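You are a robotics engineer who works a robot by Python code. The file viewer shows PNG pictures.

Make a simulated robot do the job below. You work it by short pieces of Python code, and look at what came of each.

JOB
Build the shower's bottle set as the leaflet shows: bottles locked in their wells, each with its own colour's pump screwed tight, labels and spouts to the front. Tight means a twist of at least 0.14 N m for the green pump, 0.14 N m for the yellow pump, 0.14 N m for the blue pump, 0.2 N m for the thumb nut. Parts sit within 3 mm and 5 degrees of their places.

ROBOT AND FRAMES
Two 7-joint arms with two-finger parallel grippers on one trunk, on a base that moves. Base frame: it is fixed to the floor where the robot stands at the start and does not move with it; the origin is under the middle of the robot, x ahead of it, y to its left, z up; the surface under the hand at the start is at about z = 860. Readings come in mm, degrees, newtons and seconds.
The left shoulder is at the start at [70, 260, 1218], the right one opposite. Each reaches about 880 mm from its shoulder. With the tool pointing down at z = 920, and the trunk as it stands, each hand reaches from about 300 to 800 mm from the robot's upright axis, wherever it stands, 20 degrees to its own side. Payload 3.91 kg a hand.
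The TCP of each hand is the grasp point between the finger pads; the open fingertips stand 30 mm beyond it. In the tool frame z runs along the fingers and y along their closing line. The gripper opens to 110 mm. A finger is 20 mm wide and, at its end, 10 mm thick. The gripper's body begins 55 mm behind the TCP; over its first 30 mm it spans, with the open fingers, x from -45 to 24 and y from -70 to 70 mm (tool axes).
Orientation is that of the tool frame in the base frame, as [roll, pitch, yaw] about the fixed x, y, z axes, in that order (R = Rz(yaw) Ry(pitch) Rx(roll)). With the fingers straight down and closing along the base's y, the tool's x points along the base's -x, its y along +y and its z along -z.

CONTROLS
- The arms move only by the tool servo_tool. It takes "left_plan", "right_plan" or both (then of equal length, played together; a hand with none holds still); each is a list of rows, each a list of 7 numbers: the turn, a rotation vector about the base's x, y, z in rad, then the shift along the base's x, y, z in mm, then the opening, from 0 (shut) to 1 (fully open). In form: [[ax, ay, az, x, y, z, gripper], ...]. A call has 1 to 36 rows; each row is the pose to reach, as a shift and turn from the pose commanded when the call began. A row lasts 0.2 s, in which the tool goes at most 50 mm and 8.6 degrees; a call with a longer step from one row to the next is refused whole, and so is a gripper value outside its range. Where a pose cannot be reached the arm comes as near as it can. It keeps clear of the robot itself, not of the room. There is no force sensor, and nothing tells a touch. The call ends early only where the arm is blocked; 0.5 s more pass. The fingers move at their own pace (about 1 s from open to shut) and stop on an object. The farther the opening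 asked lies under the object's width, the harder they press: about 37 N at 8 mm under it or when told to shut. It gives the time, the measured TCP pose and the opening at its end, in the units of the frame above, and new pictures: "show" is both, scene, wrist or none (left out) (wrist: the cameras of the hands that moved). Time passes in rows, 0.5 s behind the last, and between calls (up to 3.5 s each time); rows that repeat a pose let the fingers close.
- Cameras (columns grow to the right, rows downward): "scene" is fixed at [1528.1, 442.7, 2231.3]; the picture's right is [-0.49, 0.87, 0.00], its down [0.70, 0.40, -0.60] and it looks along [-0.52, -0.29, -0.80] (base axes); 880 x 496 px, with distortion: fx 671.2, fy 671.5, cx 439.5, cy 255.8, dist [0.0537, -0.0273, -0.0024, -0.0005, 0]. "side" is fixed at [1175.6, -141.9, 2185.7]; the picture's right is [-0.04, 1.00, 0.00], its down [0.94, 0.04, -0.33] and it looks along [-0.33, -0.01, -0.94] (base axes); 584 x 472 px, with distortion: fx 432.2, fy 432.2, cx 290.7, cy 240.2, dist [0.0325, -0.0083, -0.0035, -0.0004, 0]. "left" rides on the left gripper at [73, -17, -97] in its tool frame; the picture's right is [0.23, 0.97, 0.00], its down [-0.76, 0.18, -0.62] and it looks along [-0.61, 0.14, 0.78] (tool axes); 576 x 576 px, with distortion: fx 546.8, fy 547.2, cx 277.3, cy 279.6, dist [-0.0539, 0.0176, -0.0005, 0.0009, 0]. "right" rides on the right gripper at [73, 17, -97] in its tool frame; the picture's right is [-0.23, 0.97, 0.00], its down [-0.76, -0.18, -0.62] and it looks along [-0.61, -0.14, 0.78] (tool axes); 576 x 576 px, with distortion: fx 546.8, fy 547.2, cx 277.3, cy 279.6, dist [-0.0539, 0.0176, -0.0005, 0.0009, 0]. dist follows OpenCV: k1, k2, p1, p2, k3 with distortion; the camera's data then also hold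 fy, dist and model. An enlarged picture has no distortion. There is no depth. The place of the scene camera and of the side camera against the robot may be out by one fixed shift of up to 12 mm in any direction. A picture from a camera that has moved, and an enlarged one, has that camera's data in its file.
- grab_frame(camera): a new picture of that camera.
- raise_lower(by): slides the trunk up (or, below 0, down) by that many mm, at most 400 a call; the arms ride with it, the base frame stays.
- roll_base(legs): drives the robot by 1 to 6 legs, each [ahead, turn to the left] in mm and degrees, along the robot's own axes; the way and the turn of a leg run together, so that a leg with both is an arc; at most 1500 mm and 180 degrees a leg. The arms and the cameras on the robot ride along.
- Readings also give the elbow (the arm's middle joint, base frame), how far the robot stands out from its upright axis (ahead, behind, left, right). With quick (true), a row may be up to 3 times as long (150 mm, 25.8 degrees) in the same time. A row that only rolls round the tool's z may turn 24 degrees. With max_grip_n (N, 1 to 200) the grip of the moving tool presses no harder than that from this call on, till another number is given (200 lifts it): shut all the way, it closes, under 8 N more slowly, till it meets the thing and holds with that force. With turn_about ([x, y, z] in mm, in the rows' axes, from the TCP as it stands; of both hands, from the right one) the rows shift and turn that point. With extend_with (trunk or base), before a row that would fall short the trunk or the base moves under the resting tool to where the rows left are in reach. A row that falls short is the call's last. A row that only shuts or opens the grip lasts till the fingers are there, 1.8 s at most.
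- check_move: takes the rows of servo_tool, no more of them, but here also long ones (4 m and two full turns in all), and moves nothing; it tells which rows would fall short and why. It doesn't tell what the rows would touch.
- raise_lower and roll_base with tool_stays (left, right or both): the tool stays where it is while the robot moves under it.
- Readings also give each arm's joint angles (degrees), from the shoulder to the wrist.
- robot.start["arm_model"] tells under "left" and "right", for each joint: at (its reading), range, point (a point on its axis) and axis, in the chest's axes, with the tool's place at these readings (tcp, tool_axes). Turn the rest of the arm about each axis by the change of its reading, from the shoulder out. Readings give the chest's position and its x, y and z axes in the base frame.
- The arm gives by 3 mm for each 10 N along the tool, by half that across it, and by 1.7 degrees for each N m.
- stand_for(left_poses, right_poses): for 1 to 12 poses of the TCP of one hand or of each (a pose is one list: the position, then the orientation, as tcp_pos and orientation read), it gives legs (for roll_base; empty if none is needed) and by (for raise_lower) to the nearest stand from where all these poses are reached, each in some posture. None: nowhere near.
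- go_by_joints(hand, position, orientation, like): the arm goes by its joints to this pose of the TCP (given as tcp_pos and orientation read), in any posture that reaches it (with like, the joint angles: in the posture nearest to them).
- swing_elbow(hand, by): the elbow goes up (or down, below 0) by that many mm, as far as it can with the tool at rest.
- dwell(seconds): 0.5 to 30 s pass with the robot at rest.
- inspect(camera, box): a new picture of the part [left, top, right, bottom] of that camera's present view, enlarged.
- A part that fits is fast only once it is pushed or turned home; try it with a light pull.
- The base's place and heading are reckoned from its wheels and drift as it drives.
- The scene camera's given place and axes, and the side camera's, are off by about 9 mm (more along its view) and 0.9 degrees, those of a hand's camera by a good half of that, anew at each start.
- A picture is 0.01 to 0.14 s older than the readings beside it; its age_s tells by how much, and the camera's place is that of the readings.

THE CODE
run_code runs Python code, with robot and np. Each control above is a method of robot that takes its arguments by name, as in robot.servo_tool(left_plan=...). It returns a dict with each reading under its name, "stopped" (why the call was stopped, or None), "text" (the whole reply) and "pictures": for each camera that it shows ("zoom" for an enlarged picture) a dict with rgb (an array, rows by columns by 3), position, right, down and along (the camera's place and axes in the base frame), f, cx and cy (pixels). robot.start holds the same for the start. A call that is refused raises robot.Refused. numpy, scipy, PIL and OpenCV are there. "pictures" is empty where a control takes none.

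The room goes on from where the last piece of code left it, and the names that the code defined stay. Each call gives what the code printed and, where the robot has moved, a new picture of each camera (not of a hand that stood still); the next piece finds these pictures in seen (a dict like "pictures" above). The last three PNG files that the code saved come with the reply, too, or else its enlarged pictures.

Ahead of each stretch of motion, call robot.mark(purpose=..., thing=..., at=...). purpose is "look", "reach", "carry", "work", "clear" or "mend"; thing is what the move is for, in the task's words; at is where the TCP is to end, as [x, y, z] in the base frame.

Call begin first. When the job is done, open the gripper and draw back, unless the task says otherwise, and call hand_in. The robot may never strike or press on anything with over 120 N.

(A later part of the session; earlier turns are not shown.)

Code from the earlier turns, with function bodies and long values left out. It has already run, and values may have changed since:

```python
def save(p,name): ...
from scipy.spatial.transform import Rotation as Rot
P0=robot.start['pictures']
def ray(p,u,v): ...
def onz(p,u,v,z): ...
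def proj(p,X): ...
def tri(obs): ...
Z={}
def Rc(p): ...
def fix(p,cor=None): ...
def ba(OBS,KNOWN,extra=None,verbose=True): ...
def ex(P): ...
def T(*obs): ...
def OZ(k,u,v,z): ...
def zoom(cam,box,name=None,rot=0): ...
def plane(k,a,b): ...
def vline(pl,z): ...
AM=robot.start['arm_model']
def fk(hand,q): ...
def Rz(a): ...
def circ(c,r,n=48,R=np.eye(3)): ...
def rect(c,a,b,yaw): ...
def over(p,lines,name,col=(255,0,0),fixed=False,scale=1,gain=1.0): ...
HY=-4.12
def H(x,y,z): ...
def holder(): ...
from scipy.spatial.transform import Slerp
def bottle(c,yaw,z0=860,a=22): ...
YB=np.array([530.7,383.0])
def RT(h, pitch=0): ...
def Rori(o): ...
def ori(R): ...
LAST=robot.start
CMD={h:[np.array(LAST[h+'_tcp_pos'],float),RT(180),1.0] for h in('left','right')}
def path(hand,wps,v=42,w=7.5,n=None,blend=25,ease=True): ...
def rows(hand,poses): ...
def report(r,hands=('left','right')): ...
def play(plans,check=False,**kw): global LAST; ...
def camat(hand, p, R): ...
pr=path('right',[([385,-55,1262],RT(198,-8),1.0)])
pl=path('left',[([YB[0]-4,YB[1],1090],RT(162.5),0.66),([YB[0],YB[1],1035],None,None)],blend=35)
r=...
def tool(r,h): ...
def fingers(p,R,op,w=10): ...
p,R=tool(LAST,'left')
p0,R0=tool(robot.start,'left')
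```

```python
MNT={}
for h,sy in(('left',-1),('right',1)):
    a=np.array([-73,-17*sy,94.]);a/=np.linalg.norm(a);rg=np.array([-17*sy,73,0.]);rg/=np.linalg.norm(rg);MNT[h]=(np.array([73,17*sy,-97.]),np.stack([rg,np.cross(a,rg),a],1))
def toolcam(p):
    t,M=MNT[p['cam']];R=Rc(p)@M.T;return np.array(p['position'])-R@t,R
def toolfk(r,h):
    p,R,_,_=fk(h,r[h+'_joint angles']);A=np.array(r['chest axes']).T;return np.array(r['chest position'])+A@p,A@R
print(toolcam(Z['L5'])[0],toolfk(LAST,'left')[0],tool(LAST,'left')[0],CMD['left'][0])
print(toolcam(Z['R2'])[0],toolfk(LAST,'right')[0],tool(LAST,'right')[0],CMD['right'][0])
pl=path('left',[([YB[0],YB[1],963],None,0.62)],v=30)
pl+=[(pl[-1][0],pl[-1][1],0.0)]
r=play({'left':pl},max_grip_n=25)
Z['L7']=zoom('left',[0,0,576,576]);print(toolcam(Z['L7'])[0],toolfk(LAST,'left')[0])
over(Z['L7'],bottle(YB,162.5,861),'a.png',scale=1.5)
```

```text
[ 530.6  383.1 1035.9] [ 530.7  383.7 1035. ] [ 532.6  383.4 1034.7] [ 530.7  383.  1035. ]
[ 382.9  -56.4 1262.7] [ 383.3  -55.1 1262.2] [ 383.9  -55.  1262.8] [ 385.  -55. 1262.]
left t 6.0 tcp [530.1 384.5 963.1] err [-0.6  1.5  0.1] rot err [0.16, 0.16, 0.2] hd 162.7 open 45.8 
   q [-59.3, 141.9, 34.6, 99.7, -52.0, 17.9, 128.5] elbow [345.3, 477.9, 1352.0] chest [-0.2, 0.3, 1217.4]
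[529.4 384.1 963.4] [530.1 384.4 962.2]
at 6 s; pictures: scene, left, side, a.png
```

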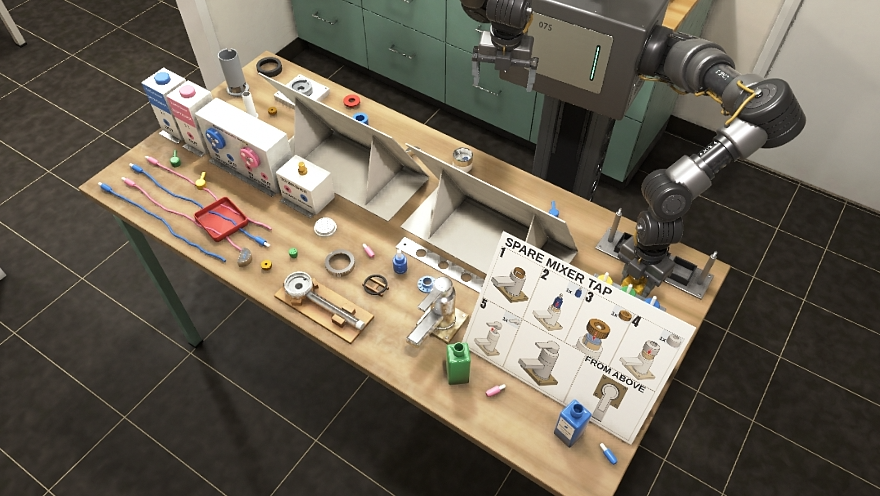

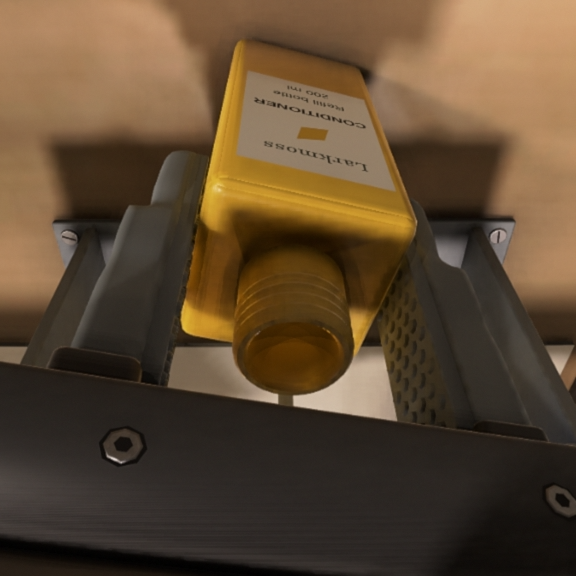

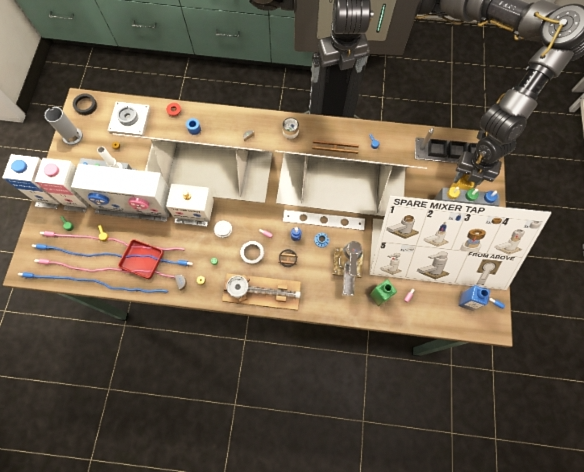

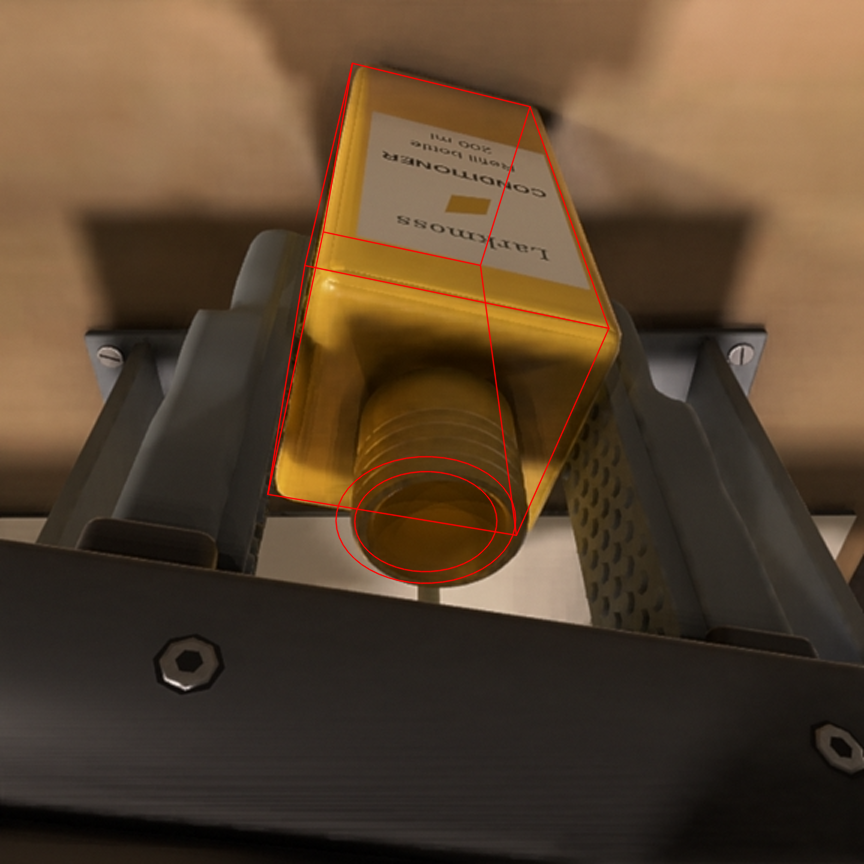

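```python
W=H(0,0,0)
robot.mark(purpose='carry',thing='yellow bottle to the middle well',at=[W[0],W[1],968])
pl=path('left',[([YB[0]-5,YB[1],1010],None,None),([W[0]+25,W[1],1016],RT(180+HY),None),([W[0],W[1],1000],None,None)],v=36,blend=20)
r=play({'left':pl})
Z['S10']=zoom('scene',[600,195,720,290]);Z['D10']=zoom('side',[420,105,510,180]);Z['L8']=zoom('left',[0,0,576,576])
bl=bottle(W,HY,897,22.5)
over(Z['S10'],holder()+bl,'a.png',gain=1.6,scale=1.5);over(Z['D10'],holder()+bl,'b.png',gain=1.6,scale=2);over(Z['L8'],holder()+bl,'c.png',gain=1.5,scale=1.5)
print(toolcam(Z['L8'])[0],toolfk(LAST,'left')[0])
```

```text
left t 8.1 tcp [ 376.7  393.8 1000.9] err [0.7 0.2 0.9] rot err [-0.19, 0.11, -0.38] hd 175.5 open 45.8 
   q [-42.1, 124.9, 32.0, 133.5, -61.4, 8.0, 152.7] elbow [242.4, 562.0, 1371.1] chest [-0.7, 0.6, 1219.8]
[ 375.8  394.3 1002.1] [ 375.   394.7 1001.2]
at 8 s; pictures: scene, left, side, a.png, b.png, c.png
```

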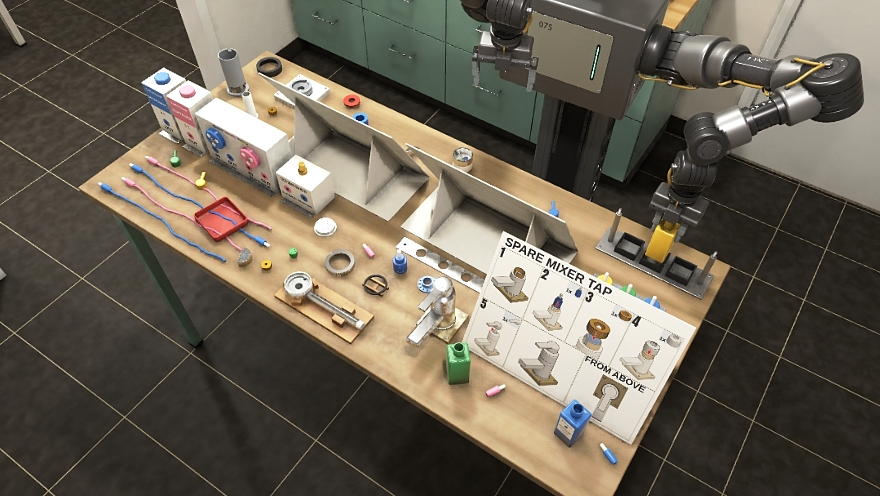

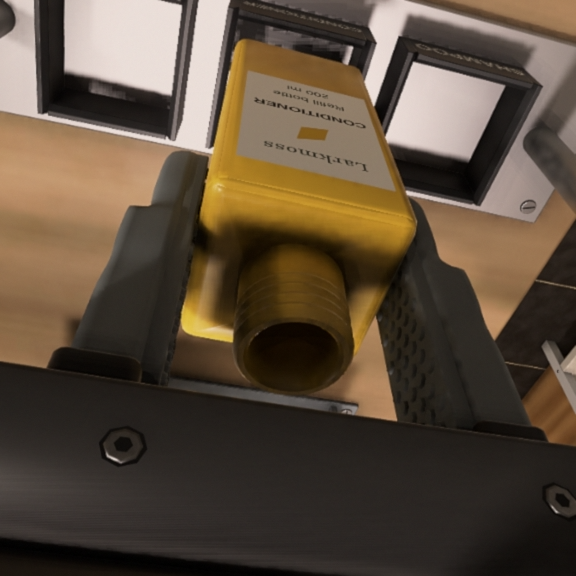

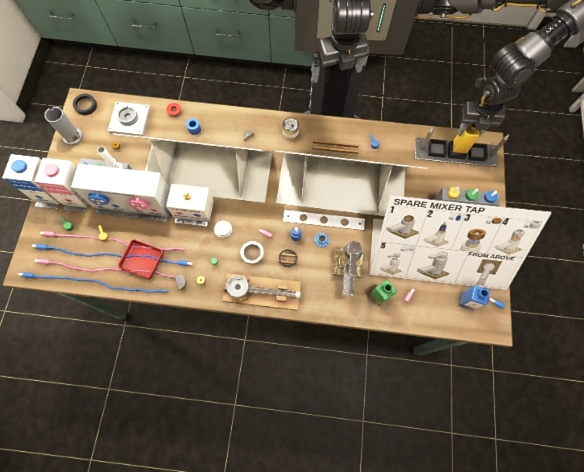

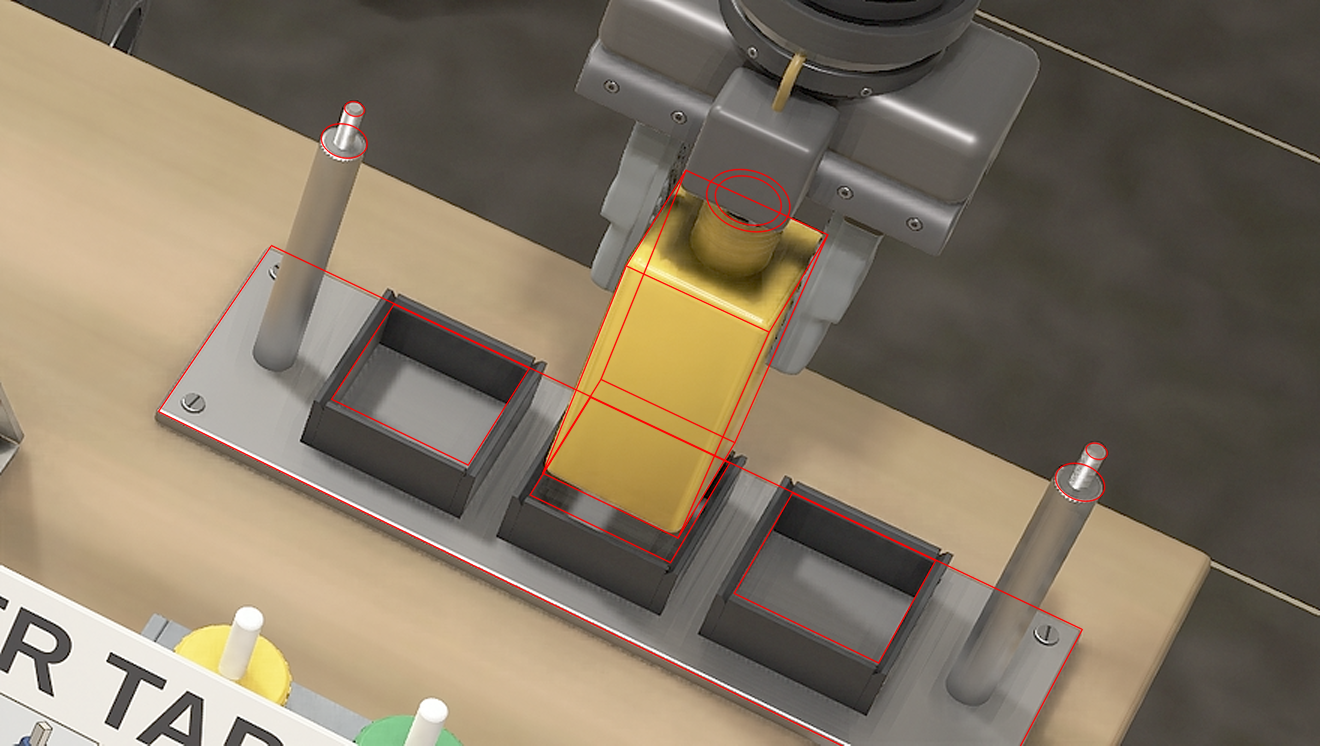

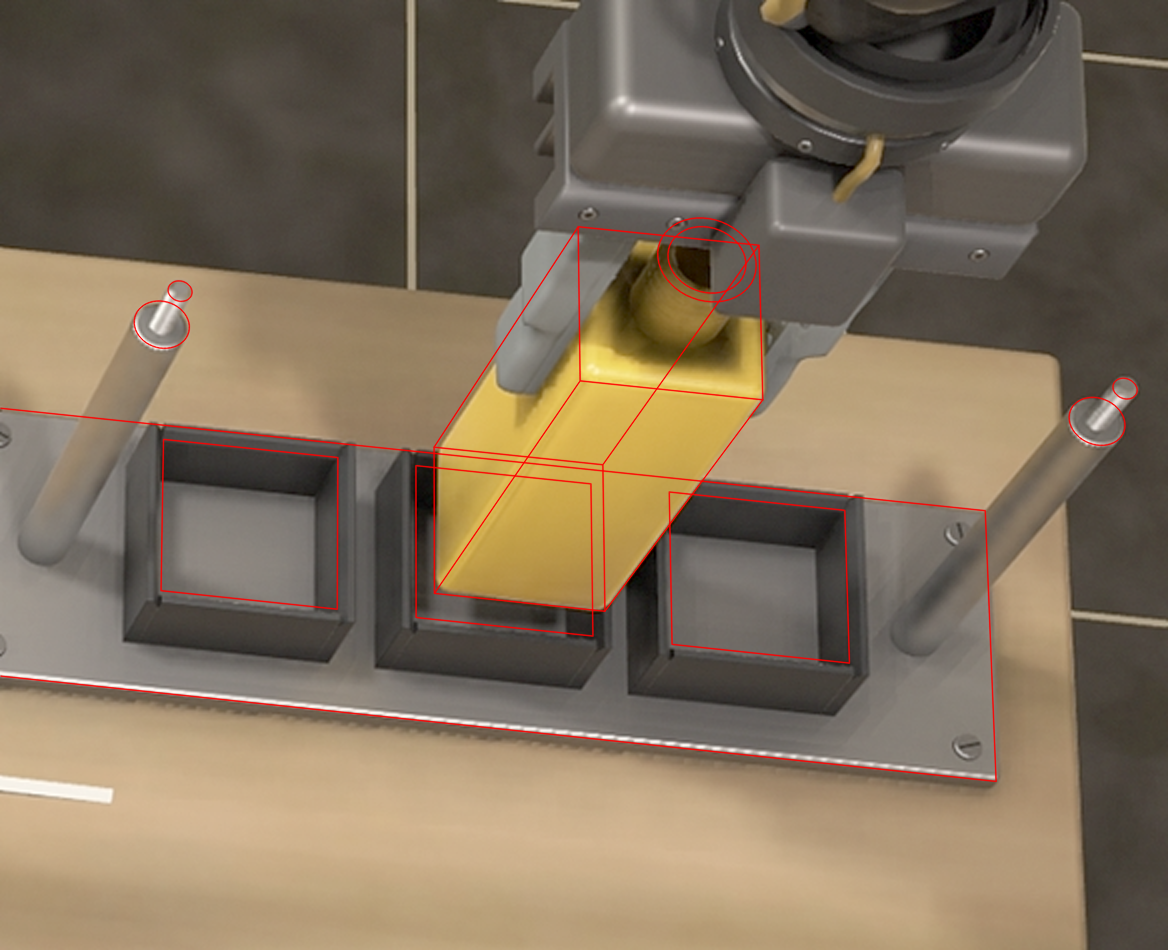

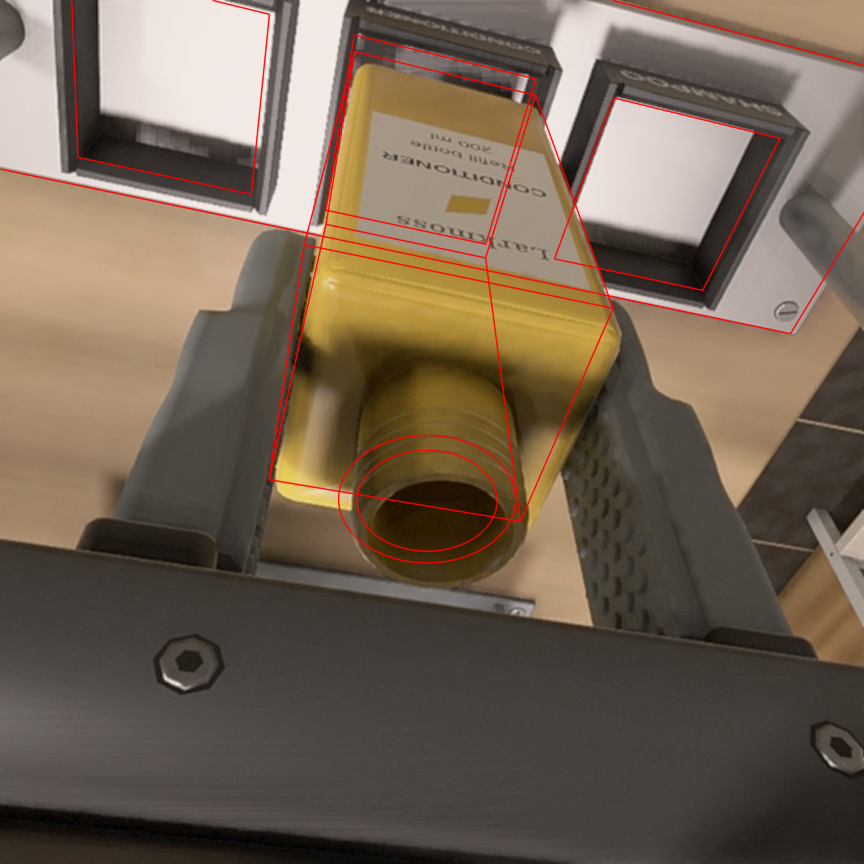

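```python
pl=path('left',[([W[0]-0.6,W[1]-0.7,990],None,None),([W[0]-0.6,W[1]-0.7,966.5],None,None)],v=10,blend=3)
r=play({'left':pl})
Z['S10']=zoom('scene',[600,195,720,290]);Z['L8']=zoom('left',[0,0,576,576])
bl=bottle(W,HY,865,22.5)
over(Z['S10'],bl,'a.png',gain=1.6,scale=1.5)
print(toolcam(Z['L8'])[0],toolfk(LAST,'left')[0])
```

```text
left t 9.4 tcp [375.  393.3 968.4] err [-0.4  0.4  1.9] rot err [0.2, -0.01, -0.08] hd 175.8 open 45.5 
   q [-48.5, 125.3, 32.2, 132.7, -59.4, 2.6, 152.8] elbow [263.6, 558.6, 1353.8] chest [-0.7, 0.2, 1219.0]
[374.8 393.  968.5] [375.1 393.8 968.4]
at 9 s; pictures: scene, left, side, a.png
```

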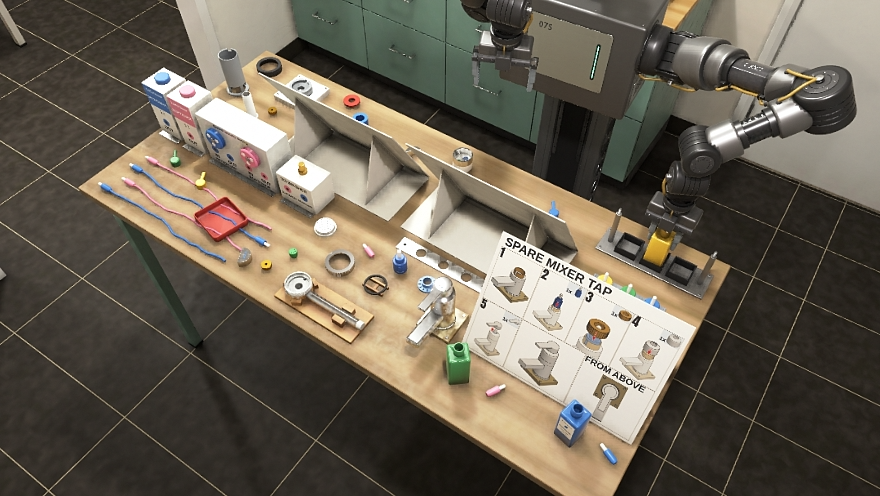

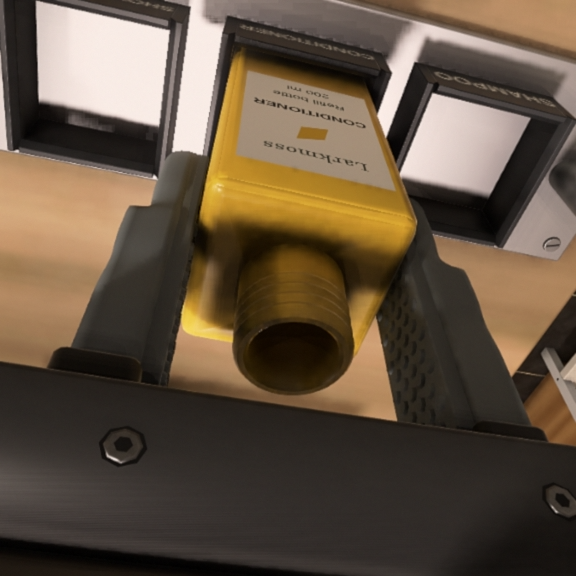

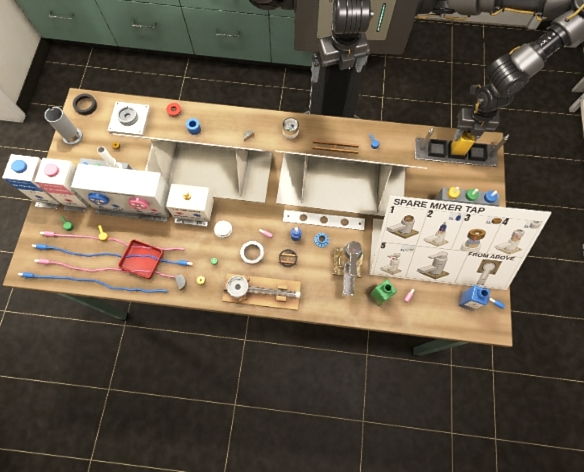

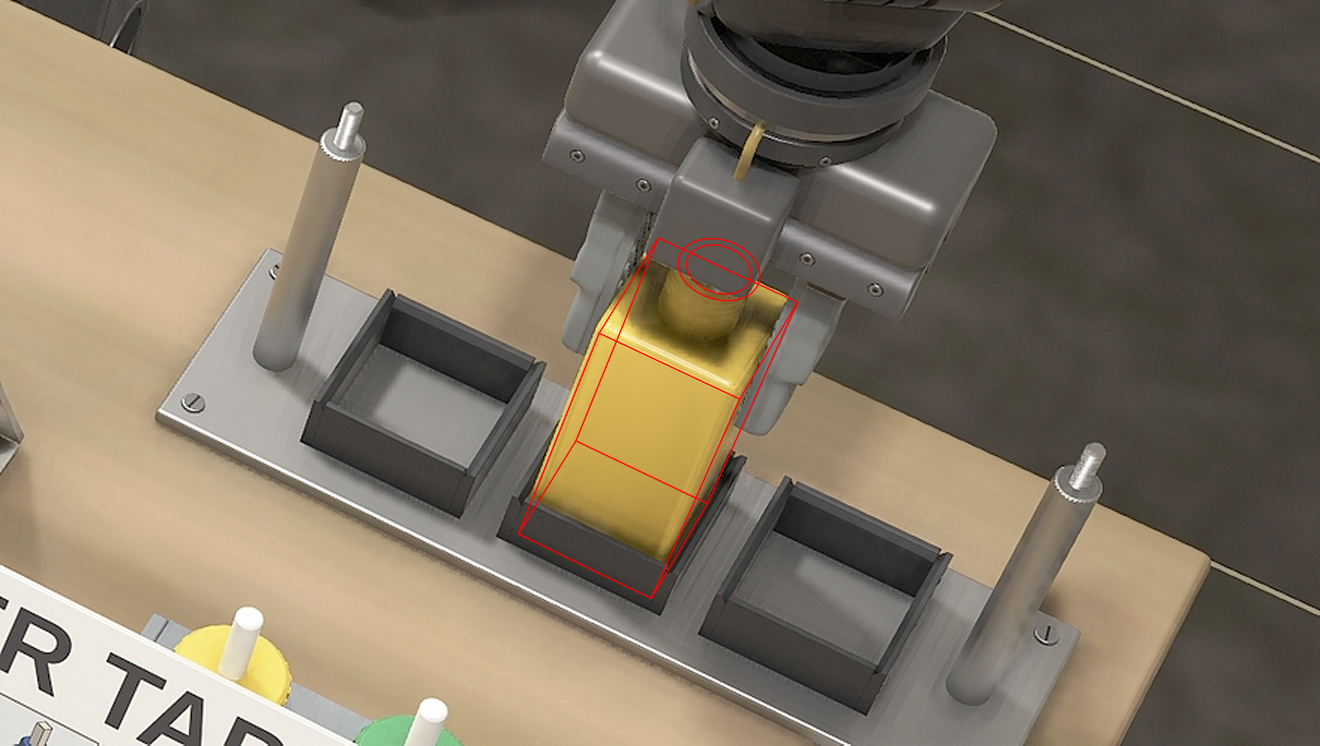

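```python
LIM=np.array(AM['right']['range'])
def jac(h,q):
    p,R,pts,ax=fk(h,q); return p,R,np.vstack([np.cross(ax,p-pts).T/300.,ax.T]),pts
def ik(h,q,pt,Rt,it=30,W=None):
    q=np.array(q,float)
    for _ in range(it):
        p,R,J,_=jac(h,q); e=np.concatenate([(pt-p)/300.,Rot.from_matrix(Rt@R.T).as_rotvec()])
        if np.linalg.norm(e)<1e-4: break
        w=np.ones(7)
        for _ in range(3):
            Jw=J*w; dq=np.degrees(w*(Jw.T@np.linalg.solve(Jw@Jw.T+1e-4*np.eye(6),e)))
            bad=((q+dq<LIM[:,0])|(q+dq>LIM[:,1]))&(w>0.01)
            if not bad.any(): break
            w[bad]=0.001
        q=np.clip(q+dq*min(1,10/np.abs(dq).max()),LIM[:,0],LIM[:,1])
    p,R,_,pts=jac(h,q); return q,np.linalg.norm(pt-p)+300*Rot.from_matrix(Rt@R.T).magnitude(),pts
def sim(h,q,wps,base=(0,0,0,1217),n=12,show=True):
    A=Rz(base[2]);c=np.array([base[0],base[1],base[3]],float);out=[]
    p0,R0,_,_=fk(h,q);p0=c+A@p0;R0=A@R0
    for p,R in wps:
        sl=Slerp([0,1],Rot.from_matrix([R0,R]));me=0;zmin=1e9
        for t in np.arange(1,n+1)/n:
            q,e,pts=ik(h,q,A.T@(p0+(np.array(p)-p0)*t-c),A.T@sl(t).as_matrix());me=max(me,e);out.append((q.copy(),c+pts@A.T))
        p0=np.array(p,float);R0=R
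        if show: print(p0,round(np.degrees(np.arctan2(R[1,0],R[0,0]))),'q',q.round(),'elbow',(c+A@pts[3]).round(),'err',round(me,1))
    return q,out
sim('left',robot.start['left_joint angles'],[([527,383,1090],RT(162.5)),([530.7,383,1035],RT(162.5)),([530.7,383,963],RT(162.5)),([376,393.6,1000],RT(175.9))]);
sim('right',robot.start['right_joint angles'],[([385,-55,1262],RT(198,-8))]);
Z['S11']=zoom('scene',[395,255,495,355],'a.png');Z['D11']=zoom('side',[320,230,410,310],'b.png')
```

```text
[ 527.  383. 1090.] 162 q [-43. 144.  33. 100. -59.  32. 126.] elbow [ 305.  468. 1431.] err 0.0
[ 530.7  383.  1035. ] 162 q [-50. 143.  33. 101. -55.  26. 128.] elbow [ 325.  473. 1401.] err 0.0
[530.7 383.  963. ] 162 q [-58. 143.  33. 100. -50.  18. 129.] elbow [ 348.  476. 1358.] err 0.0
[ 376.   393.6 1000. ] 176 q [-40. 127.  29. 134. -59.   8. 153.] elbow [ 245.  554. 1381.] err 0.0
[ 385.  -55. 1262.] -162 q [140.   7. -97. 100. -83.  56. 163.] elbow [ 316. -278. 1505.] err 0.0
at 9 s; pictures: a.png, b.png
```

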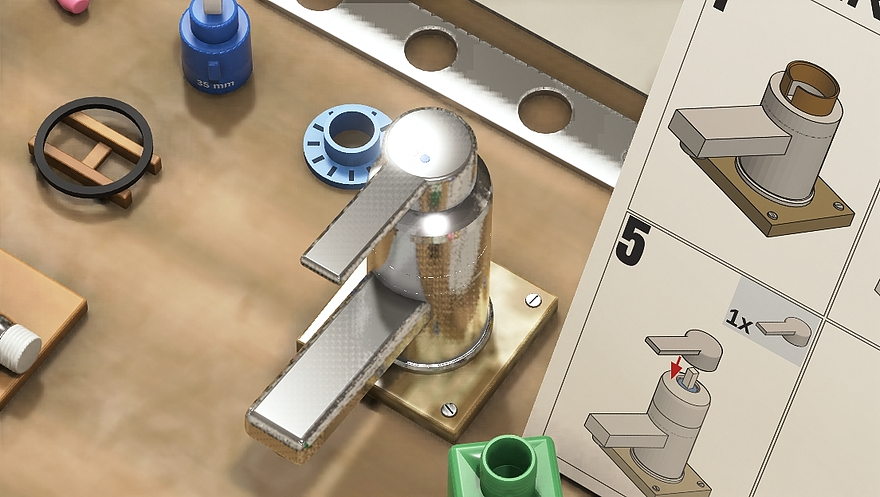

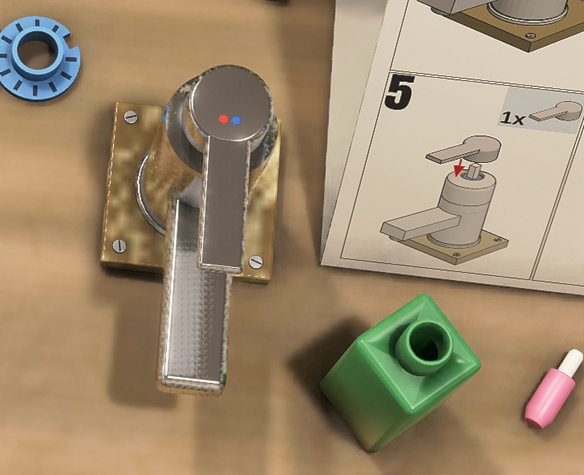

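```python
print('tap top',T(('S11',426,158),('D11',236,120)),'lever end',T(('S11',340,280),('D11',241,270)),'spout end',T(('S11',302,447),('D11',222,386)),'blue ring',T(('S11',352,130),('D11',37,50)))
print('cartridge',T(('S2',684,136),('D2',463,105)),'barholes',OZ('S11',431,50,862.5),OZ('S11',545,110,862.5))
GB=np.array([894.5,121.5]);BB=np.array([897,389.])
WG=H(0,68,0);WB=H(0,-68,0);PR=H(0,-118,0);PL=H(0,118,0)
def P(a,z): return np.array([a[0],a[1],z],float)
qr=LAST['right_joint angles']
for base in [(90,0,86,1280),(90,-50,86,1260)]:
    print(base)
    q,o=sim('right',qr,[(P(GB,1200),RT(126-0.1)) if False else ([650,250,1290],RT(20)),(P(GB,1180),RT(126)),(P(GB,963),RT(126)),(P(GB,1270),RT(126)),([600,350,1270],RT(100)),(P(WG,1150),RT(86)),(P(WG,968),RT(86)),(P(WG,1100),RT(86)),([560,400,1200],RT(10)),(P(BB,1180),RT(-108)),(P(BB,963),RT(-108)),(P(BB,1270),RT(-108)),([600,350,1270],RT(20)),(P(WB,1150),RT(86)),(P(WB,968),RT(86)),(P(WB,1100),RT(86)),([520,200,1200],RT(86)),([647,-56,1200],RT(86)),([647,-56,892],RT(86))],base)
```

```text
tap top (array([ 797.3,   26. , 1015.1]), [0.3, 0.3]) lever end (array([ 872.6,   27.4, 1020.3]), [0.2, 0.2]) spout end (array([910.8,  29.6, 939.3]), [0.2, 0.2]) blue ring (array([716.9, -61.2, 874.6]), [0.1, 0.1])
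cartridge (array([ 707.3, -145.1,  930.7]), [0.4, 0.4]) barholes [647.6 -56.2 862.5] [651.4  11.2 862.5]
(90, 0, 86, 1280)
[ 650.  250. 1290.] 20 q [ 170.   55. -147.  126.  -84.   37.   28.] elbow [ 658.   96. 1504.] err 135.3
[ 894.5  121.5 1180. ] 126 q [ 164.   62. -147.  144.  -84.   24.  -65.] elbow [ 686.  106. 1457.] err 414.7
[894.5 121.5 963. ] 126 q [  80.  103.  -97.   71.  -75.    7. -162.] elbow [ 725.  -33. 1286.] err 410.3
[ 894.5  121.5 1270. ] 126 q [   5.  131.  -43.   64.  -78.   52. -169.] elbow [ 654.   34. 1513.] err 0.0
[ 600.  350. 1270.] 100 q [ -8. 134.  15. 111. -74.  42. -67.] elbow [ 623.   99. 1544.] err 0.0
[ 380.9  461.4 1150. ] 86 q [-51. 147.  58. 115. -69.  25. -13.] elbow [ 559.  306. 1474.] err 0.0
[380.9 461.4 968. ] 86 q [-66. 147.  42. 116. -48.   4. -14.] elbow [ 565.  347. 1393.] err 36.9
[ 380.9  461.4 1100. ] 86 q [-57. 146.  56. 116. -66.  18. -12.] elbow [ 562.  324. 1445.] err 29.3
[ 560.  400. 1200.] 10 q [-33. 126.  44. 112. -83.  29.  33.] elbow [ 659.  178. 1468.] err 0.0
[ 897.  389. 1180.] -108 q [-63. 134. -10.  23. -66.  79.  82.] elbow [ 648.  274. 1372.] err 0.0
[897. 389. 963.] -108 q [-66. 125.  -7.  55. -17.  46. 126.] elbow [ 681.  236. 1339.] err 18.0
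[ 897.  389. 1270.] -108 q [-41. 139. -36.  42. -11.  82. 131.] elbow [ 631.  229. 1470.] err 2.6
[ 600.  350. 1270.] 20 q [ -5. 146.  -2. 113. -53.  46.  17.] elbow [ 570.   95. 1590.] err 0.0
[ 371.1  325.8 1150. ] 86 q [-33. 147.  44. 144. -49.  21.   9.] elbow [ 556.  235. 1544.] err 6.4
[371.1 325.8 968. ] 86 q [-66. 147.  39. 141. -49. -13.   4.] elbow [ 565.  347. 1392.] err 18.8
[ 371.1  325.8 1100. ] 86 q [-43. 147.  45. 144. -51.  12.   9.] elbow [ 559.  280. 1504.] err 12.0
[ 520.  200. 1200.] 86 q [  1. 142.  13. 144. -51.  40. -18.] elbow [ 582.   60. 1584.] err 94.1
[ 647.  -56. 1200.] 86 q [ 58. 147. -58. 134. -84.  29. -95.] elbow [ 565. -212. 1455.] err 145.1
[647. -56. 892.] 86 q [  78.  138. -126.  126.  -48.  -17. -111.] elbow [ 609. -228. 1315.] err 62.8
(90, -50, 86, 1260)
[ 650.  250. 1290.] 20 q [ 170.   54. -147.  117.  -84.   37.   20.] elbow [ 653.   48. 1490.] err 128.8
[ 894.5  121.5 1180. ] 126 q [ 146.   77. -147.   39.  -84.    7. -168.] elbow [ 725.   53. 1327.] err 275.9
[894.5 121.5 963. ] 126 q [  90.   98.  -97.   66.  -83.    3. -161.] elbow [ 731.  -45. 1256.] err 197.0
[ 894.5  121.5 1270. ] 126 q [  -8.  133.  -38.   57.  -78.   60. -168.] elbow [ 649.   38. 1497.] err 0.0
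[ 600.  350. 1270.] 100 q [-17. 139.  20.  99. -76.  45. -73.] elbow [ 602.   97. 1532.] err 0.0
[ 380.9  461.4 1150. ] 86 q [-58. 147.  69. 102. -80.  25. -24.] elbow [ 556.  277. 1425.] err 13.6
[380.9 461.4 968. ] 86 q [-66. 147.  46. 108. -51.   9. -19.] elbow [ 563.  297. 1374.] err 50.5
[ 380.9  461.4 1100. ] 86 q [-66. 147.  72. 102. -81.  19. -23.] elbow [ 557.  296. 1387.] err 44.0
[ 560.  400. 1200.] 10 q [-38. 132.  46.  99. -84.  32.  26.] elbow [ 631.  167. 1461.] err 0.0
[ 897.  389. 1180.] -108 q [-65. 136. -17.  19. -36.  88. 111.] elbow [ 640.  236. 1347.] err 0.0
[897. 389. 963.] -108 q [-66. 128.  -6.  52. -19.  49. 128.] elbow [ 668.  205. 1327.] err 40.1
[ 897.  389. 1270.] -108 q [-53. 135. -28.  19.   0.  96. 144.] elbow [ 646.  206. 1393.] err 26.3
[ 600.  350. 1270.] 20 q [-34. 147. -18.  58.  77. 103. 112.] elbow [ 582.  184. 1503.] err 155.1
[ 371.1  325.8 1150. ] 86 q [-49. 147.  31.  81.  84. 115. 107.] elbow [ 565.  251. 1454.] err 327.0
[371.1 325.8 968. ] 86 q [-66. 147.  23.  66.  84. 115.  89.] elbow [ 572.  294. 1366.] err 440.5
[ 371.1  325.8 1100. ] 86 q [-64. 147.  28.  65.  84. 115.  87.] elbow [ 569.  292. 1376.] err 431.4
[ 520.  200. 1200.] 86 q [-10. 140.  -8.  97.  84. 115.  84.] elbow [ 605.   64. 1538.] err 352.2
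[ 647.  -56. 1200.] 86 q [ 28. 147. -87.  84.  84. 115.  12.] elbow [ 576. -154. 1526.] err 350.8
[647. -56. 892.] 86 q [  32.   79. -119.   23.   84.  109.    6.] elbow [ 723.   16. 1168.] err 424.3
at 9 s; pictures: none, as the robot has not moved
```

```python
np.set_printoptions(precision=2)
for h in('left','right'): print(fk(h,np.zeros(7))[3].round(2).tolist())
np.set_printoptions(precision=1)
AX0={h:np.round(fk(h,np.zeros(7))[3]) for h in('left','right')}
def rv(a,d): return Rot.from_rotvec(np.array(a)*np.radians(d)).as_matrix()
U0=np.array([31.,0,-378.3]);F0=np.array([-31.,0,-309.7])
def wrap(a): return (np.array(a)+180)%360-180
def aik(h,p,R,psi):
    """p,R in chest frame; psi swivel (0 elbow down, +90 outward, 180 up). returns list of q, elbow"""
    sy=1 if h=='left' else -1; Sh=np.array([69.8,260*sy,0]);A=AX0[h];Wp=p-R[:,2]*190;d=Wp-Sh;L=np.linalg.norm(d)
    g=np.linspace(2,144,72);Ls=np.array([np.linalg.norm(U0+rv(A[3],x)@F0) for x in g]) if h not in LT else LT[h];LT[h]=Ls
    i0=Ls.argmax()
    if L>Ls.max() or L<Ls[-1]: return []
    q4=np.interp(-L,-Ls[i0:],g[i0:]);w0=U0+rv(A[3],q4)@F0;n0=w0/np.linalg.norm(w0);e0=U0-n0*(U0@n0);e0/=np.linalg.norm(e0)
    n=d/L;dn=np.array([0,0,-1.]);dn=dn-n*(dn@n);dn/=np.linalg.norm(dn);o=np.cross(n,dn)*sy
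    e=dn*np.cos(np.radians(psi))+o*np.sin(np.radians(psi))
    Rs=np.stack([n,e,np.cross(n,e)],1)@np.stack([n0,e0,np.cross(n0,e0)],1).T
    a=Rot.from_matrix(Rs).as_euler('YXZ',degrees=True);s=np.array([A[0][1],A[1][0],A[2][2]])
    sh=[wrap(a*s),wrap(np.array([a[0]+180,180-a[1],a[2]+180])*s)]
    Rw=(Rs@rv(A[3],q4)).T@R@RT(180).T
    b=Rot.from_matrix(Rw).as_euler('ZYZ',degrees=True);s=np.array([A[4][2],A[5][1],A[6][2]])
    wr=[wrap(b*s),wrap(np.array([b[0]+180,-b[1],b[2]+180])*s)]
    return [(np.concatenate([x,[q4],y]),Sh+Rs@U0) for x in sh for y in wr]
LT={}
def margin(q,k=7): return np.min(np.minimum(q-LIM[:,0],LIM[:,1]-q)[:k])
def fam(h,p,R,base,step=10,k=6):
    A=Rz(base[2]);c=np.array([base[0],base[1],base[3]],float);out=[]
    for psi in range(-180,180,step):
        for q,e in aik(h,A.T@(np.array(p)-c),A.T@R,psi):
            if margin(q,k)>=0: out.append((psi,q,c+A@e))
    return out
for psi,q,e in fam('right',[385,-55,1262],RT(198,-8),(0,0,0,1217)): print(psi,q.round(),e.round(),fk('right',q)[0].round())
```

```text
[[0.0, -1.0, -0.0], [1.0, -0.0, 0.0], [-0.0, -0.0, 1.0], [-0.0, -1.0, -0.0], [1.0, -0.0, 0.0], [-0.0, -1.0, 0.0], [-0.0, 0.0, 1.0]]
[[0.0, -1.0, -0.0], [-1.0, 0.0, -0.0], [0.0, 0.0, -1.0], [-0.0, -1.0, -0.0], [-1.0, 0.0, -0.0], [-0.0, -1.0, -0.0], [0.0, 0.0, -1.0]]
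80 [ 104.   15.  -65.  107.    0. -113.   85.] [ 428. -329. 1321.] [ 584. -115.  268.]
80 [104.  15. -65. 107.   0. 113. -95.] [ 428. -329. 1321.] [ 259. -117.  142.]
90 [ 111.   17.  -74.  107.    0. -106.   80.] [ 411. -344. 1359.] [ 580. -102.  300.]
90 [ 111.   17.  -74.  107.    0.  106. -100.] [ 411. -344. 1359.] [251. -93. 141.]
100 [119.  19. -83. 107.   0. -99.  74.] [ 391. -353. 1397.] [572. -85. 325.]
100 [ 119.   19.  -83.  107.    0.   99. -106.] [ 391. -353. 1397.] [250. -69. 134.]
110 [126.  19. -92. 107.   0. -93.  69.] [ 367. -355. 1434.] [564. -64. 344.]
110 [ 126.   19.  -92.  107.    0.   93. -111.] [ 367. -355. 1434.] [256. -47. 123.]
120 [ 134.   18. -102.  107.    0.  -87.   63.] [ 340. -349. 1468.] [556. -42. 355.]
120 [ 134.   18. -102.  107.    0.   87. -117.] [ 340. -349. 1468.] [268. -29. 109.]
130 [ 141.   16. -111.  107.    0.  -81.   56.] [ 311. -338. 1500.] [549. -22. 360.]
130 [ 141.   16. -111.  107.    0.   81. -124.] [ 311. -338. 1500.] [286. -17.  93.]
140 [ 148.   13. -119.  107.    0.  -76.   48.] [ 281. -320. 1527.] [545.  -3. 360.]
140 [ 148.   13. -119.  107.    0.   76. -132.] [ 281. -320. 1527.] [307. -12.  78.]
150 [ 154.    9. -127.  107.    0.  -73.   40.] [ 251. -296. 1549.] [542.  11. 357.]
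150 [ 154.    9. -127.  107.    0.   73. -140.] [ 251. -296. 1549.] [330. -15.  64.]
160 [ 160.    4. -135.  107.    0.  -70.   32.] [ 222. -267. 1565.] [541.  22. 353.]
160 [ 160.    4. -135.  107.    0.   70. -148.] [ 222. -267. 1565.] [353. -24.  54.]
170 [ 164.   -1. -142.  107.    0.  -68.   22.] [ 195. -234. 1575.] [539.  28. 351.]
170 [ 164.   -1. -142.  107.    0.   68. -158.] [ 195. -234. 1575.] [373. -40.  47.]
at 9 s; pictures: none, as the robot has not moved
```

```python
def aik(h,p,R,psi):
    sy=1 if h=='left' else -1; Sh=np.array([69.8,260*sy,0]);A=AX0[h];Wp=p-R[:,2]*190;d=Wp-Sh;L=np.linalg.norm(d)
    g=np.linspace(2,144,72);Ls=np.array([np.linalg.norm(U0+rv(A[3],x)@F0) for x in g]) if h not in LT else LT[h];LT[h]=Ls
    i0=Ls.argmax()
    if L>Ls.max() or L<Ls[-1]: return []
    q4=np.interp(-L,-Ls[i0:],g[i0:]);w0=U0+rv(A[3],q4)@F0;n0=w0/np.linalg.norm(w0);e0=U0-n0*(U0@n0);e0/=np.linalg.norm(e0)
    n=d/L;dn=np.array([0,0,-1.]);dn=dn-n*(dn@n);dn/=np.linalg.norm(dn);o=np.cross(n,dn)*sy
    e=dn*np.cos(np.radians(psi))+o*np.sin(np.radians(psi))
    Rs=np.stack([n,e,np.cross(n,e)],1)@np.stack([n0,e0,np.cross(n0,e0)],1).T
    a=Rot.from_matrix(Rs).as_euler('YXZ',degrees=True);s=np.array([A[0][1],A[1][0],A[2][2]])
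    sh=[wrap(a*s),wrap(np.array([a[0]+180,180-a[1],a[2]+180])*s)]
    Rw=(Rs@rv(A[3],q4)).T@R@RT(180).T
    b=Rot.from_matrix(Rw).as_euler('XYZ',degrees=True);s=np.array([A[4][0],A[5][1],A[6][2]])
    return [(np.concatenate([x,[q4],wrap(b*s)]),Sh+Rs@U0) for x in sh]
for psi,q,e in fam('right',[385,-55,1262],RT(198,-8),(0,0,0,1217)): print(psi,q.round(),e.round(),fk('right',q)[0].round())
base=(90,-40,86,1330)
for n,p,h in [('WG',P(WG,968),86),('WB',P(WB,968),86),('GB',P(GB,963),126),('GBup',P(GB,1260),126),('BB',P(BB,963),252),('bar',[647,-56,890],86),('pump',[600,377,1130],86)]:
    print(n)
    for psi,q,e in fam('right',p,RT(h),base,step=20): print('  ',psi,q.round(),e.round())
```

```text
130 [ 141.   16. -111.  107.  -75.   53.  158.] [ 311. -338. 1500.] [ 421. -135.    9.]
140 [ 148.   13. -119.  107.  -64.   58.  161.] [ 281. -320. 1527.] [ 417. -127.   21.]
150 [ 154.    9. -127.  107.  -51.   62.  166.] [ 251. -296. 1549.] [ 412. -114.   31.]
160 [ 160.    4. -135.  107.  -35.   65.  174.] [ 222. -267. 1565.] [406. -96.  38.]
170 [ 164.   -1. -142.  107.  -16.   67. -174.] [ 195. -234. 1575.] [396. -73.  44.]
WG
   100 [  79.   43. -104.  102.  -70.  -12.  -32.] [ 612.  283. 1266.]
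   120 [  95.   37. -129.  102.  -54.   -3.  -27.] [ 584.  313. 1341.]
WB
   100 [  75.   52. -107.  129.  -72.  -25.  -16.] [ 652.  235. 1257.]
   120 [  96.   44. -135.  129.  -54.  -20.  -14.] [ 620.  282. 1340.]
GB
   -180 [ 138.   68.  134.   77.    0.   30. -114.] [ 718.   86. 1407.]
   -180 [ -42.  112.  -46.   77.    0.   30. -114.] [ 718.   86. 1407.]
   -160 [120.  60. 134.  77.  21.  27. -98.] [ 702.  148. 1396.]
   -160 [-60. 120. -46.  77.  21.  27. -98.] [ 702.  148. 1396.]
   -140 [105.  52. 130.  77.  40.  19. -84.] [ 681.  201. 1365.]
   -120 [ 91.  45. 124.  77.  56.   8. -74.] [ 658.  239. 1318.]
   -100 [ 78.  40. 116.  77.  70.  -5. -68.] [ 635.  257. 1260.]
   -80 [ 65.  36. 107.  77.  83. -19. -64.] [ 616.  253. 1198.]
   80 [ -44.   61.   45.   77.  -83.  -19. -165.] [ 689. -108. 1198.]
   80 [ 136.  119. -135.   77.  -83.  -19. -165.] [ 689. -108. 1198.]
   100 [ -63.   69.   46.   77.  -70.   -5. -161.] [ 709. -104. 1260.]
   100 [ 117.  111. -134.   77.  -70.   -5. -161.] [ 709. -104. 1260.]
   120 [  86.  104. -121.   77.  -56.    8. -155.] [ 723.  -79. 1318.]
   140 [  33.  101.  -85.   77.  -40.   19. -145.] [ 729.  -35. 1365.]
   160 [ 165.   75.  125.   77.  -21.   27. -131.] [ 728.   22. 1396.]
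   160 [ -15.  105.  -55.   77.  -21.   27. -131.] [ 728.   22. 1396.]
GBup
   -180 [ 167.   40.  110.   81.    0.   57. -114.] [ 623.   66. 1592.]
   -180 [ -13.  140.  -70.   81.    0.   57. -114.] [ 623.   66. 1592.]
   -160 [152.  36. 103.  81.  34.  53. -91.] [ 612.  133. 1581.]
   -160 [-28. 144. -77.  81.  34.  53. -91.] [ 612.  133. 1581.]
   -140 [138.  35.  95.  81.  59.  43. -76.] [ 607.  193. 1547.]
   -140 [-42. 145. -85.  81.  59.  43. -76.] [ 607.  193. 1547.]
   -120 [124.  34.  87.  81.  77.  30. -70.] [ 610.  238. 1496.]
   -120 [-56. 146. -93.  81.  77.  30. -70.] [ 610.  238. 1496.]
   120 [  33.  123.  -55.   81.  -77.   30. -159.] [ 678.  -97. 1496.]
   140 [  16.  130.  -58.   81.  -59.   43. -153.] [ 658.  -56. 1547.]
   160 [   1.  135.  -63.   81.  -34.   53. -138.] [ 639.    0. 1581.]
BB
   -140 [  82.   43.  147.   26.   55.   41. -162.] [ 643.  249. 1267.]
   -120 [  78.   40.  130.   26.   66.   24. -151.] [ 635.  256. 1255.]
   -100 [  74.   38.  113.   26.   73.    6. -144.] [ 628.  258. 1240.]
   -80 [  69.   37.   96.   26.   78.  -13. -139.] [ 625.  256. 1225.]
   -60 [  64.   37.   80.   26.   81.  -32. -135.] [ 625.  249. 1210.]
   -40 [  59.   39.   63.   26.   84.  -51. -132.] [ 628.  239. 1198.]
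   0 [ 51.  44.  29.  26.  -0. -89. -37.] [ 643.  212. 1188.]
   40 [ 49.  52.  -8.  26. -84. -51.  57.] [ 662.  189. 1198.]
   60 [ 51.  56. -30.  26. -81. -32.  61.] [ 671.  183. 1210.]
   80 [ 56.  59. -54.  26. -78. -13.  64.] [ 677.  180. 1225.]
   100 [ 64.  60. -80.  26. -73.   6.  69.] [ 681.  183. 1240.]
   120 [  72.   60. -106.   26.  -66.   24.   76.] [ 681.  190. 1255.]
   140 [  79.   58. -132.   26.  -55.   41.   88.] [ 678.  200. 1267.]
bar
   -180 [  35.  105. -126.  122.    0.  -20.  -99.] [ 721.  -73. 1382.]
   -160 [146.  77. 109. 122.  16. -21. -92.] [ 732.   23. 1369.]
   -160 [-34. 103. -71. 122.  16. -21. -92.] [ 732.   23. 1369.]
   -140 [101.  68. 140. 122.  33. -24. -85.] [ 720.  112. 1332.]
   -120 [ 81.  55. 145. 122.  49. -28. -79.] [ 688.  184. 1274.]
   -100 [ 67.  42. 144. 122.  66. -34. -75.] [ 638.  229. 1204.]
   -80 [ 55.  30. 139. 122.  83. -40. -73.] [ 578.  243. 1129.]
   80 [ -59.   15.   52.  122.  -83.  -40. -125.] [ 453. -295. 1129.]
   120 [  96.  143. -142.  122.  -49.  -28. -119.] [ 579. -289. 1274.]
   140 [  83.  130. -145.  122.  -33.  -24. -113.] [ 639. -239. 1332.]
   160 [  66.  117. -143.  122.  -16.  -21. -106.] [ 689. -164. 1369.]
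pump
   -160 [134.   7. 145. 112.  22.  24. -20.] [ 436.  293. 1571.]
   -140 [124.  -5. 132. 112.  43.  19. -12.] [ 369.  337. 1525.]
   -120 [112. -13. 117. 112.  62.  12.  -7.] [ 320.  368. 1455.]
   -100 [ 97. -18. 100. 112.  80.   3.  -4.] [ 293.  384. 1369.]
   100 [ 119.   76. -126.  112.  -80.    3.  -56.] [ 722.   95. 1369.]
   100 [-61. 104.  54. 112. -80.   3. -56.] [ 722.   95. 1369.]
   120 [-36. 116.  17. 112. -62.  12. -53.] [ 698.  114. 1455.]
   140 [-32. 131.   0. 112. -43.  19. -48.] [ 650.  148. 1525.]
   160 [-34. 146. -12. 112. -22.  24. -40.] [ 585.  193. 1571.]
at 9 s; pictures: none, as the robot has not moved
```

```python
PT0={h:fk(h,np.zeros(7))[2].round(1) for h in('left','right')}
def rod(a,t):
    c,s=np.cos(t),np.sin(t);x,y,z=a;K=np.array([[0,-z,y],[z,0,-x],[-y,x,0]]);return np.eye(3)+s*K+(1-c)*K@K
KM={h:[np.array([[0,-a[2],a[1]],[a[2],0,-a[0]],[-a[1],a[0],0]]) for a in AX0[h]] for h in AX0};K2={h:[k@k for k in KM[h]] for h in KM};I3=np.eye(3);RT180=RT(180)
def fk(h,q):
    R=I3;t=np.zeros(3);pts=np.zeros((7,3));ax=np.zeros((7,3));q=np.radians(q);s=np.sin(q);c=1-np.cos(q)
    for i in range(7):
        p0=PT0[h][i];p=R@p0+t;pts[i]=p;ax[i]=R@AX0[h][i];R=R@(I3+s[i]*KM[h][i]+c[i]*K2[h][i]);t=p-R@p0
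    return R@np.array([69.8,PT0[h][6][1],-878.])+t,R@RT180,pts,ax
def rlog(R):
    v=np.array([R[2,1]-R[1,2],R[0,2]-R[2,0],R[1,0]-R[0,1]])/2;s=np.linalg.norm(v);return v if s<1e-9 else v/s*np.arctan2(s,(np.trace(R)-1)/2)
def ik(h,q,pt,Rt,it=30):
    q=np.array(q,float)
    for _ in range(it):
        p,R,J,_=jac(h,q); e=np.concatenate([(pt-p)/300.,rlog(Rt@R.T)])
        if np.linalg.norm(e)<3e-4: break
        w=np.ones(7)
        for _ in range(3):
            Jw=J*w; dq=np.degrees(w*(Jw.T@np.linalg.solve(Jw@Jw.T+1e-4*np.eye(6),e)))
            bad=((q+dq<LIM[:,0])|(q+dq>LIM[:,1]))&(w>0.01)
            if not bad.any(): break
            w[bad]=0.001
        q=np.clip(q+dq*min(1,15/(np.abs(dq).max()+1e-9)),LIM[:,0],LIM[:,1])
    p,R,_,pts=jac(h,q); return q,np.linalg.norm(pt-p)+300*np.linalg.norm(rlog(Rt@R.T)),pts
def families(h,p,R,base,seeds=14,show=True):
    A=Rz(base[2]);c=np.array([base[0],base[1],base[3]],float);pt=A.T@(np.array(p)-c);Rt=A.T@R;rng=np.random.default_rng(0);F=[]
    for _ in range(seeds):
        q,e,_=ik(h,rng.uniform(LIM[:,0],LIM[:,1]),pt,Rt,50)
        if e>1 or any(np.abs(np.array(f)-q).max(1).min()<12 for f in F): continue
        f=[q]
        for sg in(1,-1):
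            x=q.copy();d=None;g=[]
            for _ in range(60):
                n=np.linalg.svd(jac(h,x)[2])[2][-1]
                if d is None: n=n*np.sign(n[2])*sg
                elif n@d<0:n=-n
                d=n;y=x+n*8
                if margin(y)<0: break
                x,e,_=ik(h,y,pt,Rt,6)
                if e>1: break
                g.append(x)
            f=f+g if sg==1 else g[::-1]+f
        F.append(f)
    if show:
        for f in F:
            for i in sorted(set([0,len(f)//2,len(f)-1])): print('    ',f[i].round(),(c+A@fk(h,f[i])[2][3]).round())
            print('     -')
    return F
print(fk('right',LAST['right_joint angles'])[0])
base=(90,-40,86,1330)
for n,p,h in [('WG',P(WG,968),86),('WB',P(WB,968),86),('GB',P(GB,963),126),('GBup',P(GB,1260),126),('BB',P(BB,963),252),('bar',[647,-56,890],86),('pump',[600,377,1130],86)]:
    print(n);families('right',p,RT(h),base)
```

```text
[383.6 -55.4  43. ]
WG
     [ 107.   22. -145.  101.  -40.    7.  -15.] [ 501.  353. 1408.]
     [  94.   31. -119.   98.  -63.    0.  -24.] [ 549.  337. 1340.]
     [ 79.  34. -91.  95. -83. -10. -30.] [ 564.  321. 1266.]
     -
WB
     [ 107.   26. -146.  129.  -42.  -14.   -1.] [ 528.  340. 1409.]
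     [  93.   37. -120.  128.  -66.  -15.   -3.] [ 583.  315. 1332.]
     [ 79.  41. -97. 128. -83. -16.  -3.] [ 599.  295. 1267.]
     -
GB
     [ 76.  50. 106.  60.  81.  -6. -61.] [ 678.  200. 1268.]
     [121.  62. 130.  76.  24.  27. -99.] [ 708.  133. 1396.]
     [ 169.   78.  133.   74.  -35.   25. -137.] [ 731.   17. 1382.]
     -
     [ 141.  102. -143.   60.  -82.   -7. -169.] [ 726.  -35. 1265.]
     [  23.   97.  -65.   71.  -52.   19. -148.] [ 733.  -10. 1352.]
     [-64. 120. -52.  75.  32.  26. -94.] [ 704.  148. 1387.]
     -
GBup
     [136.  44.  78.  66.  82.  38. -67.] [ 650.  160. 1517.]
     [155.  39.  97.  79.  36.  55. -94.] [ 624.  111. 1579.]
     [ 169.   41.  114.   81.   -9.   57. -119.] [ 626.   56. 1592.]
     -
     [ -42.  137. -101.   67.   80.   40.  -68.] [ 648.  158. 1522.]
     [ -12.  140.  -68.   81.   -5.   57. -117.] [ 625.   60. 1592.]
     [   7.  122.  -33.   66.  -82.   38. -162.] [ 684.   -9. 1517.]
     -
BB
     [ 65.  45.  24.   6.  24. -77. -60.] [ 649.  236. 1247.]
     [ 51.  44.  30.  26.  -2. -90. -36.] [ 644.  211. 1187.]
     [ 63.  51.  16.   4. -23. -76. -16.] [ 668.  211. 1252.]
     -
bar
     [ 112.  145. -126.  120.  -78.  -27. -112.] [ 573. -273. 1205.]
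     [  31.  105. -124.  122.    2.  -20.  -99.] [ 723.  -66. 1382.]
     [-62. 105. -56. 122.  32. -21. -93.] [ 731.   56. 1348.]
     -
pump
     [105.  -7.  97. 107.  80.  13. -10.] [ 364.  378. 1427.]
     [124.  -1. 124. 110.  48.  21. -17.] [ 399.  333. 1527.]
     [136.  11. 145. 112.  19.  25. -25.] [ 461.  279. 1577.]
     -
     [-35. 145.  -4. 111. -28.  24. -37.] [ 588.  197. 1565.]
     [-40. 127.  24. 109. -60.  19. -46.] [ 662.  165. 1492.]
     [-59. 116.  59. 107. -84.  12. -50.] [ 693.  160. 1415.]
     -
     [ 136.   57. -147.  109.  -68.   17.  -47.] [ 674.  161. 1469.]
     [ 130.   61. -135.  108.  -76.   14.  -49.] [ 685.  160. 1443.]
     [ 122.   63. -123.  107.  -83.   12.  -50.] [ 693.  160. 1419.]
     -
at 9 s; pictures: none, as the robot has not moved
```

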